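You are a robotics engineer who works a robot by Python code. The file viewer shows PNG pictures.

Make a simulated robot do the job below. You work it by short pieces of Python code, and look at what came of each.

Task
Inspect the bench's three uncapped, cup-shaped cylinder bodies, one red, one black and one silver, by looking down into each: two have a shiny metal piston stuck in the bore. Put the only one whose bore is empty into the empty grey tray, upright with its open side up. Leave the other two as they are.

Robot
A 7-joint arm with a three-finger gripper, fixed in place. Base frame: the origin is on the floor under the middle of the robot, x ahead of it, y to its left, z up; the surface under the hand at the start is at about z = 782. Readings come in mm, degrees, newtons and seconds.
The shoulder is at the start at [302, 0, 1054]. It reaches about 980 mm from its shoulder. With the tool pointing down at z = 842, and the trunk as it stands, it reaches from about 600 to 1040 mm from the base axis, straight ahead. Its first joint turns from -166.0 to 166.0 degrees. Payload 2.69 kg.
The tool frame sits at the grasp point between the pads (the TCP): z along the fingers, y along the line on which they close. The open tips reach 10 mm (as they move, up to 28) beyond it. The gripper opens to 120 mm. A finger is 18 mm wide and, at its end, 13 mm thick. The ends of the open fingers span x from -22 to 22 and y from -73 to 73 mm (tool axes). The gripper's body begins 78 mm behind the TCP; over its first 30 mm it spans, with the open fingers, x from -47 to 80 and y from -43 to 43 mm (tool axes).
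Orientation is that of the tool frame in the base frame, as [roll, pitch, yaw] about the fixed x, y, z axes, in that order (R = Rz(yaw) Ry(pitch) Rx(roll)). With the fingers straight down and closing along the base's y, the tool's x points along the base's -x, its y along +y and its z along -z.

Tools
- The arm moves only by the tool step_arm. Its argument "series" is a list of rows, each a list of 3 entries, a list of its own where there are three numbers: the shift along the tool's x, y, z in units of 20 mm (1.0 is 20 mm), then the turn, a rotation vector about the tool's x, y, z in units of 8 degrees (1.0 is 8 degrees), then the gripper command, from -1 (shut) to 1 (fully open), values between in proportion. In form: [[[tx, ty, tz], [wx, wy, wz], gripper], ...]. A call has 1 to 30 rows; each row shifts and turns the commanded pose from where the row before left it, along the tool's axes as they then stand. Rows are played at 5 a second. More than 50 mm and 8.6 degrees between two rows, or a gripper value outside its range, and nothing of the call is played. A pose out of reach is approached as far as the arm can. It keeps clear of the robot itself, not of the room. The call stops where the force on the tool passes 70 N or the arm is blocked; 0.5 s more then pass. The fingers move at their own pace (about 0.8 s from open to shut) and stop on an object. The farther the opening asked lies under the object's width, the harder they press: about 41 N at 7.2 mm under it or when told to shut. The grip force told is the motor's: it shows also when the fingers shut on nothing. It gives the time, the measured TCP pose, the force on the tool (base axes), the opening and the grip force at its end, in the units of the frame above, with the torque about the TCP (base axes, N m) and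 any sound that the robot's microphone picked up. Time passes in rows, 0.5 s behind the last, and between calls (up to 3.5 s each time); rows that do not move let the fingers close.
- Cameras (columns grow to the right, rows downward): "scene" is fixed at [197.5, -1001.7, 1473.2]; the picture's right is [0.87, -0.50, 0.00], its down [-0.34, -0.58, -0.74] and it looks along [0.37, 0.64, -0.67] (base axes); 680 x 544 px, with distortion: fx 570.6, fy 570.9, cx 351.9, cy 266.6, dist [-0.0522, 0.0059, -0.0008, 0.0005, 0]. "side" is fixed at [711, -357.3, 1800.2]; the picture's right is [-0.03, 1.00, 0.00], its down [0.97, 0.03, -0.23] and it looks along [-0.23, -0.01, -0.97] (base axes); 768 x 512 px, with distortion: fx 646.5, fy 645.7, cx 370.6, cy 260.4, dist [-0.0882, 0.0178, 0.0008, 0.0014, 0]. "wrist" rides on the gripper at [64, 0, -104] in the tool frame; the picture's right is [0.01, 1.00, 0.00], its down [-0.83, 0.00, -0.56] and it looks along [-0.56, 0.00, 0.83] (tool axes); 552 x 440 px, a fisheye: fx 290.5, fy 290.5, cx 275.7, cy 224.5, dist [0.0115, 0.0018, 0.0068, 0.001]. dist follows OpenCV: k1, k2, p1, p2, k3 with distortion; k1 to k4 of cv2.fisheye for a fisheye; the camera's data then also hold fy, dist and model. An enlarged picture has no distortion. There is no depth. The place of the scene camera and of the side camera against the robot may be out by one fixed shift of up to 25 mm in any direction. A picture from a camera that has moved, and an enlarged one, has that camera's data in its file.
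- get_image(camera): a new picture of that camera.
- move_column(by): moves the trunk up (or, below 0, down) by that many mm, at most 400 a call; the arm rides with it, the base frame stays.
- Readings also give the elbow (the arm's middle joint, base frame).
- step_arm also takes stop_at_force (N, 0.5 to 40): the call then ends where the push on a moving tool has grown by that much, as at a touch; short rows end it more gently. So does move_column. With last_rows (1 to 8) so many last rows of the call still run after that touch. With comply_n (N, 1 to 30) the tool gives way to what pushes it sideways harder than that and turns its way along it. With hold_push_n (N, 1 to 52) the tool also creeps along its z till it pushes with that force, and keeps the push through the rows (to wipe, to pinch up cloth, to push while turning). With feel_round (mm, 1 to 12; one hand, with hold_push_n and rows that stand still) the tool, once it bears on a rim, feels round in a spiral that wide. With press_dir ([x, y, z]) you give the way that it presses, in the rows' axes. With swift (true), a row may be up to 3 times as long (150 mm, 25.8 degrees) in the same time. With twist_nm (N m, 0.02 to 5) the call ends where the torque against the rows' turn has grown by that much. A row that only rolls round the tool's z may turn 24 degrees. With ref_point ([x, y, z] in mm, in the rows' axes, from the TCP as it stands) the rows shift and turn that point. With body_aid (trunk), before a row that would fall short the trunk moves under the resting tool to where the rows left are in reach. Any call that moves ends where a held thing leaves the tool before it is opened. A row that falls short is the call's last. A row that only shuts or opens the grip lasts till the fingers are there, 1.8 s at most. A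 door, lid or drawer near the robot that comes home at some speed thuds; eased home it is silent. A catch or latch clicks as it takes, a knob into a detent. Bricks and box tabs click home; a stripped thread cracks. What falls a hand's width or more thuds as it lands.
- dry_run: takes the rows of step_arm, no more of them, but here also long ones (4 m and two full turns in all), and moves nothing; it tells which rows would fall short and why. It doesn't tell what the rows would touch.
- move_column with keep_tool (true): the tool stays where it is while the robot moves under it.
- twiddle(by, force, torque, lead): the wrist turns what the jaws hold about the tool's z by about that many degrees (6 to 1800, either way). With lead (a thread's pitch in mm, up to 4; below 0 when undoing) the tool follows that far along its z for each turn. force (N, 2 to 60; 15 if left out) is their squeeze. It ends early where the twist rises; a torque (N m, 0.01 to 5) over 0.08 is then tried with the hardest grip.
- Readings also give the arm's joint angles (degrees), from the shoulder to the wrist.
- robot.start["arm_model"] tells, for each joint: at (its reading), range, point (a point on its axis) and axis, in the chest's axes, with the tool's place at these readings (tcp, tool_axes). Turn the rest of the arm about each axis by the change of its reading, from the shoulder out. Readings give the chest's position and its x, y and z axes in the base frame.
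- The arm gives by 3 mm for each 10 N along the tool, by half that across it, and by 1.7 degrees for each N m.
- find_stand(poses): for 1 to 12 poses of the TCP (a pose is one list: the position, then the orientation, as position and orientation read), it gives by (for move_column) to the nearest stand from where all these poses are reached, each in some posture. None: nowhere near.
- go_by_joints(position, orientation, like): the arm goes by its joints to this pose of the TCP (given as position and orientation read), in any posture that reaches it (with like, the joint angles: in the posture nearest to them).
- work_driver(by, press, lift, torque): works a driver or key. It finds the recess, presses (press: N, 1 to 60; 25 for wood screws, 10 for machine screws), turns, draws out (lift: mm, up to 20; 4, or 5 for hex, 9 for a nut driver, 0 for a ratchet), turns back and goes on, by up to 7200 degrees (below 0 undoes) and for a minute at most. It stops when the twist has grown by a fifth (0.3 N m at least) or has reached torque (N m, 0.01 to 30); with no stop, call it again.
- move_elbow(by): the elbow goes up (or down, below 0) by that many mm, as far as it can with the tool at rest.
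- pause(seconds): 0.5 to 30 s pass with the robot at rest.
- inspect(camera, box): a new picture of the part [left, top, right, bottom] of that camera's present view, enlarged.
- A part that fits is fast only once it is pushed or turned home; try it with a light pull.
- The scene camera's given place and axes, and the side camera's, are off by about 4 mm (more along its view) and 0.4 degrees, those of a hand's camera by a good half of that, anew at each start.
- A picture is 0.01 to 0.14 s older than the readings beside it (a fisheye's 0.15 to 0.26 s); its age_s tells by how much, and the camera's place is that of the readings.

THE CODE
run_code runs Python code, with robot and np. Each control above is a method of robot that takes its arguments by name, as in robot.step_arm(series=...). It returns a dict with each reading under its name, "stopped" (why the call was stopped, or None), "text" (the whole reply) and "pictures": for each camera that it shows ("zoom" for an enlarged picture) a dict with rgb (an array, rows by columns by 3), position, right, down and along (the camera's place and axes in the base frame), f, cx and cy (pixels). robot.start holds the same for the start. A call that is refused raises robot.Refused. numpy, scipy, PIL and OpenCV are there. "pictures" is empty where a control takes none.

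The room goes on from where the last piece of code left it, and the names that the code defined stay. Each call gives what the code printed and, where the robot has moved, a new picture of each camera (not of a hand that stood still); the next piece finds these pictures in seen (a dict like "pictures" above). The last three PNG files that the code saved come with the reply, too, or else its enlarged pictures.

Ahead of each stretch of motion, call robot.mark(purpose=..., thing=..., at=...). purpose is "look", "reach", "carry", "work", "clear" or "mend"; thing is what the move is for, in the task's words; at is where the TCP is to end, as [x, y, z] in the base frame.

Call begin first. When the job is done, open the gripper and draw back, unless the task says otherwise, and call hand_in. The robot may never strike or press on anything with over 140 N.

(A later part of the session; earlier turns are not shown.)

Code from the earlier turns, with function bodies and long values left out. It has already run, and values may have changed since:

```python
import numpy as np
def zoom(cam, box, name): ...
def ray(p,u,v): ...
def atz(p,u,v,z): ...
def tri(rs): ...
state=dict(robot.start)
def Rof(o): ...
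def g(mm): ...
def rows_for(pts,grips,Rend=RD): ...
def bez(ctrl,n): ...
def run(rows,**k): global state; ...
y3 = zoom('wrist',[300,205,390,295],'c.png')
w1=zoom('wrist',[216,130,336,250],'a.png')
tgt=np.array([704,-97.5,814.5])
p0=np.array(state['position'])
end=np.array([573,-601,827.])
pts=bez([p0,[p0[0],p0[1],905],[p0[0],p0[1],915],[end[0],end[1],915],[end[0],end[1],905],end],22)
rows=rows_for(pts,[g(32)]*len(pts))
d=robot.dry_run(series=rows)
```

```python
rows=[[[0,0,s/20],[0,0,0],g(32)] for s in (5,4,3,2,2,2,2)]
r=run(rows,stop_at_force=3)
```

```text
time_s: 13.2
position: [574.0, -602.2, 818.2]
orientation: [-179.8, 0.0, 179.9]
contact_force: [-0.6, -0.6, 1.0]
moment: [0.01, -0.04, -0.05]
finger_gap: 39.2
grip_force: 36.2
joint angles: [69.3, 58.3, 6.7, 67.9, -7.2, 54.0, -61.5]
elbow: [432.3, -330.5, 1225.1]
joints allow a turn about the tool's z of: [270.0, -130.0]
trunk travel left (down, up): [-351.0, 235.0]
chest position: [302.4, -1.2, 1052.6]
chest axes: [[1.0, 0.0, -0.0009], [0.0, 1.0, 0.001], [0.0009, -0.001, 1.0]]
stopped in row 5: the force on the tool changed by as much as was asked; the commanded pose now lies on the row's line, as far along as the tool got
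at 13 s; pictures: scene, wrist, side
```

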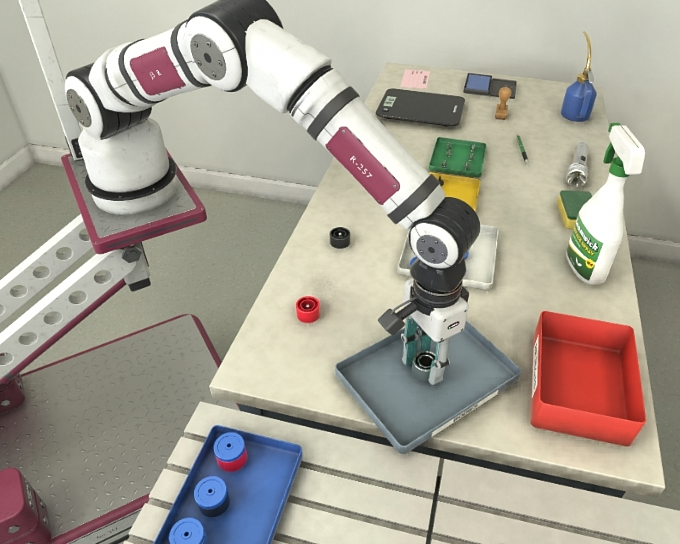

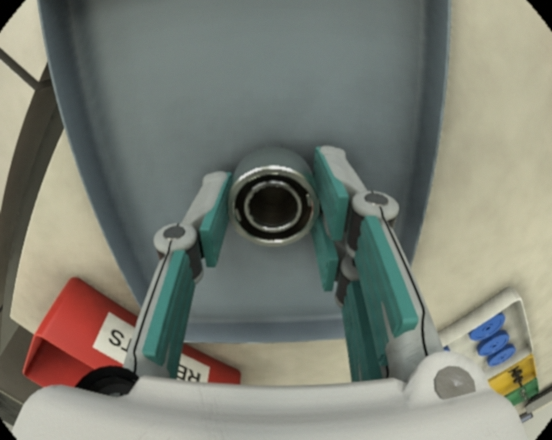

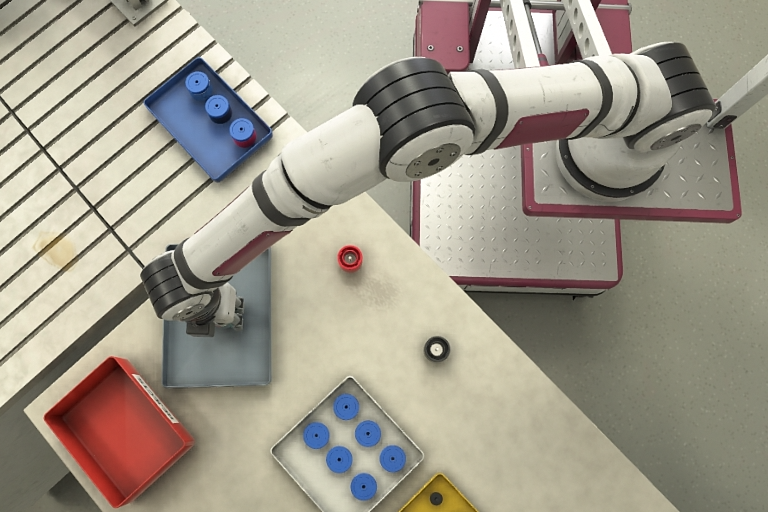

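```python
p0=np.array(state['position'])
robot.mark(purpose="clear",thing="silver cylinder body in the grey tray",at=[float(p0[0]),float(p0[1]),float(p0[2]+140)])
rows=[[[0,0,0],[0,0,0],g(66)]]+[[[0,0,-s/20],[0,0,0],g(o)] for s,o in zip((10,25,35,35,25,10),(72,80,95,110,120,120))]
r=run(rows)
f1=zoom('scene',[385,335,465,399],'a.png')
f2=zoom('wrist',[225,75,325,175],'b.png')
```

```text
time_s: 15.9
position: [572.7, -600.8, 958.1]
orientation: [-179.7, 0.2, -179.8]
contact_force: [-0.1, 0.3, 0.0]
moment: [-0.02, -0.02, 0.02]
finger_gap: 119.8
grip_force: 0.0
joint angles: [69.6, 48.4, 7.4, 63.3, -5.9, 68.3, -62.8]
elbow: [419.8, -295.8, 1288.5]
joints allow a turn about the tool's z of: [260.0, -130.0]
trunk travel left (down, up): [-351.0, 235.0]
chest position: [302.4, -1.1, 1052.6]
chest axes: [[1.0, 0.0, -0.0009], [0.0, 1.0, 0.001], [0.0009, -0.001, 1.0]]
{'position': array([  197.5, -1001.7,  1473.2]), 'right': array([ 0.9, -0.5,  0. ]), 'down': array([-0.3, -0.6, -0.7]), 'along': array([ 0.4,  0.6, -0.7]), 'f': 4818.1, 'cx': -279.9, 'cy': -578.1, 'age_s': 0.022} (545, 680, 3)
{'position': array([ 509.9, -602.3, 1061. ]), 'right': array([-0.,  1., -0.]), 'down': array([0.8, 0. , 0.6]), 'along': array([ 0.6,  0. , -0.8]), 'f': 1388.2, 'cx': 279.5, 'cy': 790.6, 'age_s': 0.197} (552, 552, 3)
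at 16 s; pictures: scene, wrist, side, a.png, b.png
```

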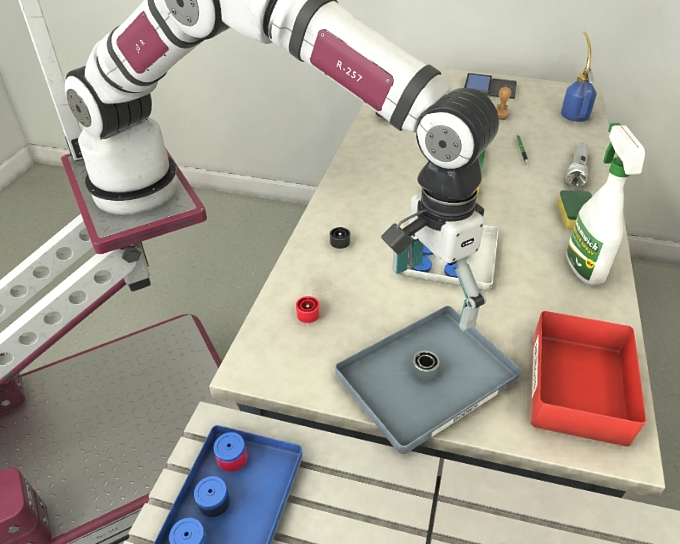

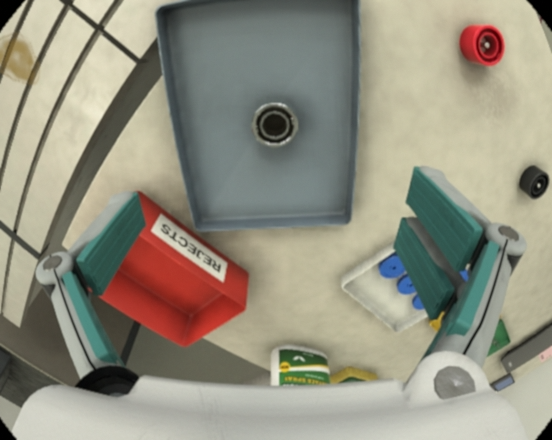

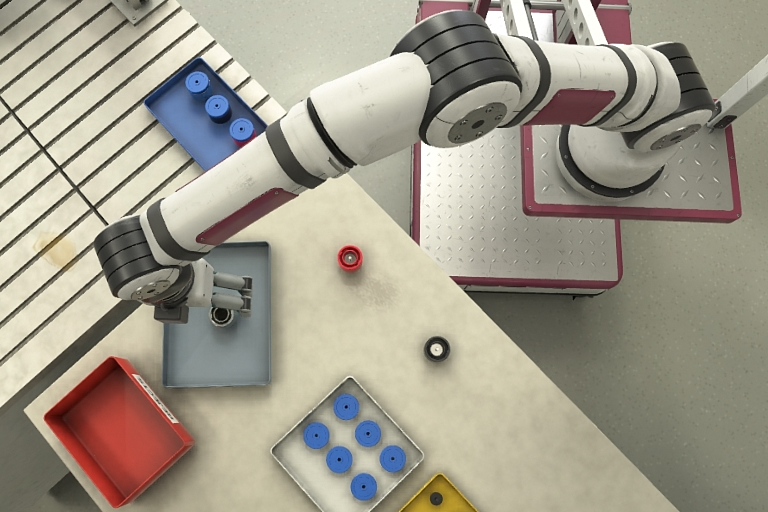

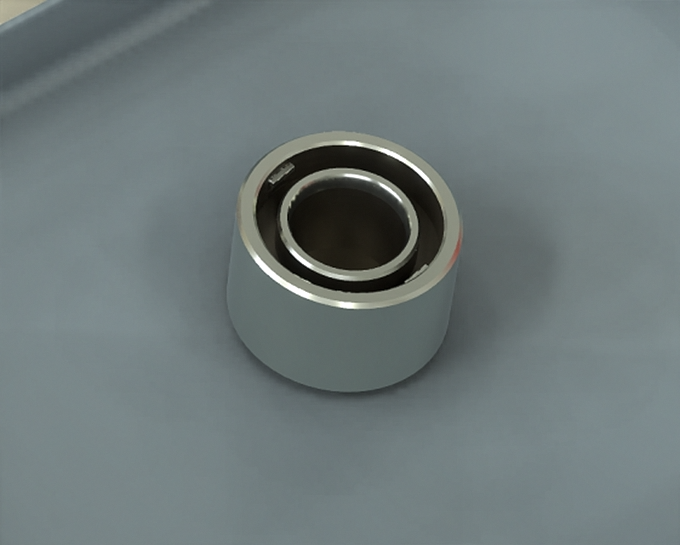

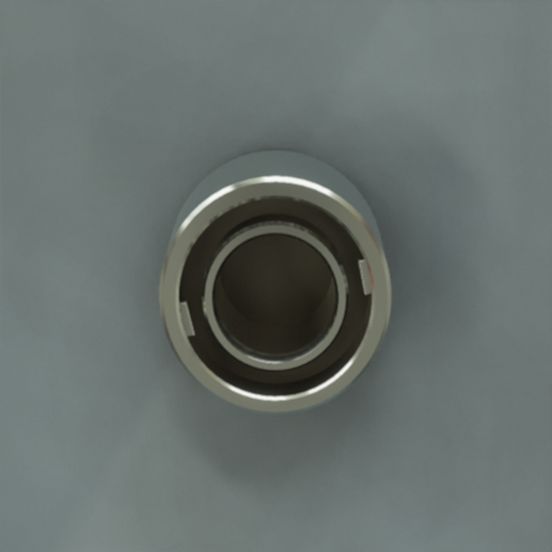

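Request:
hand_in()

```text
Handed in.
```

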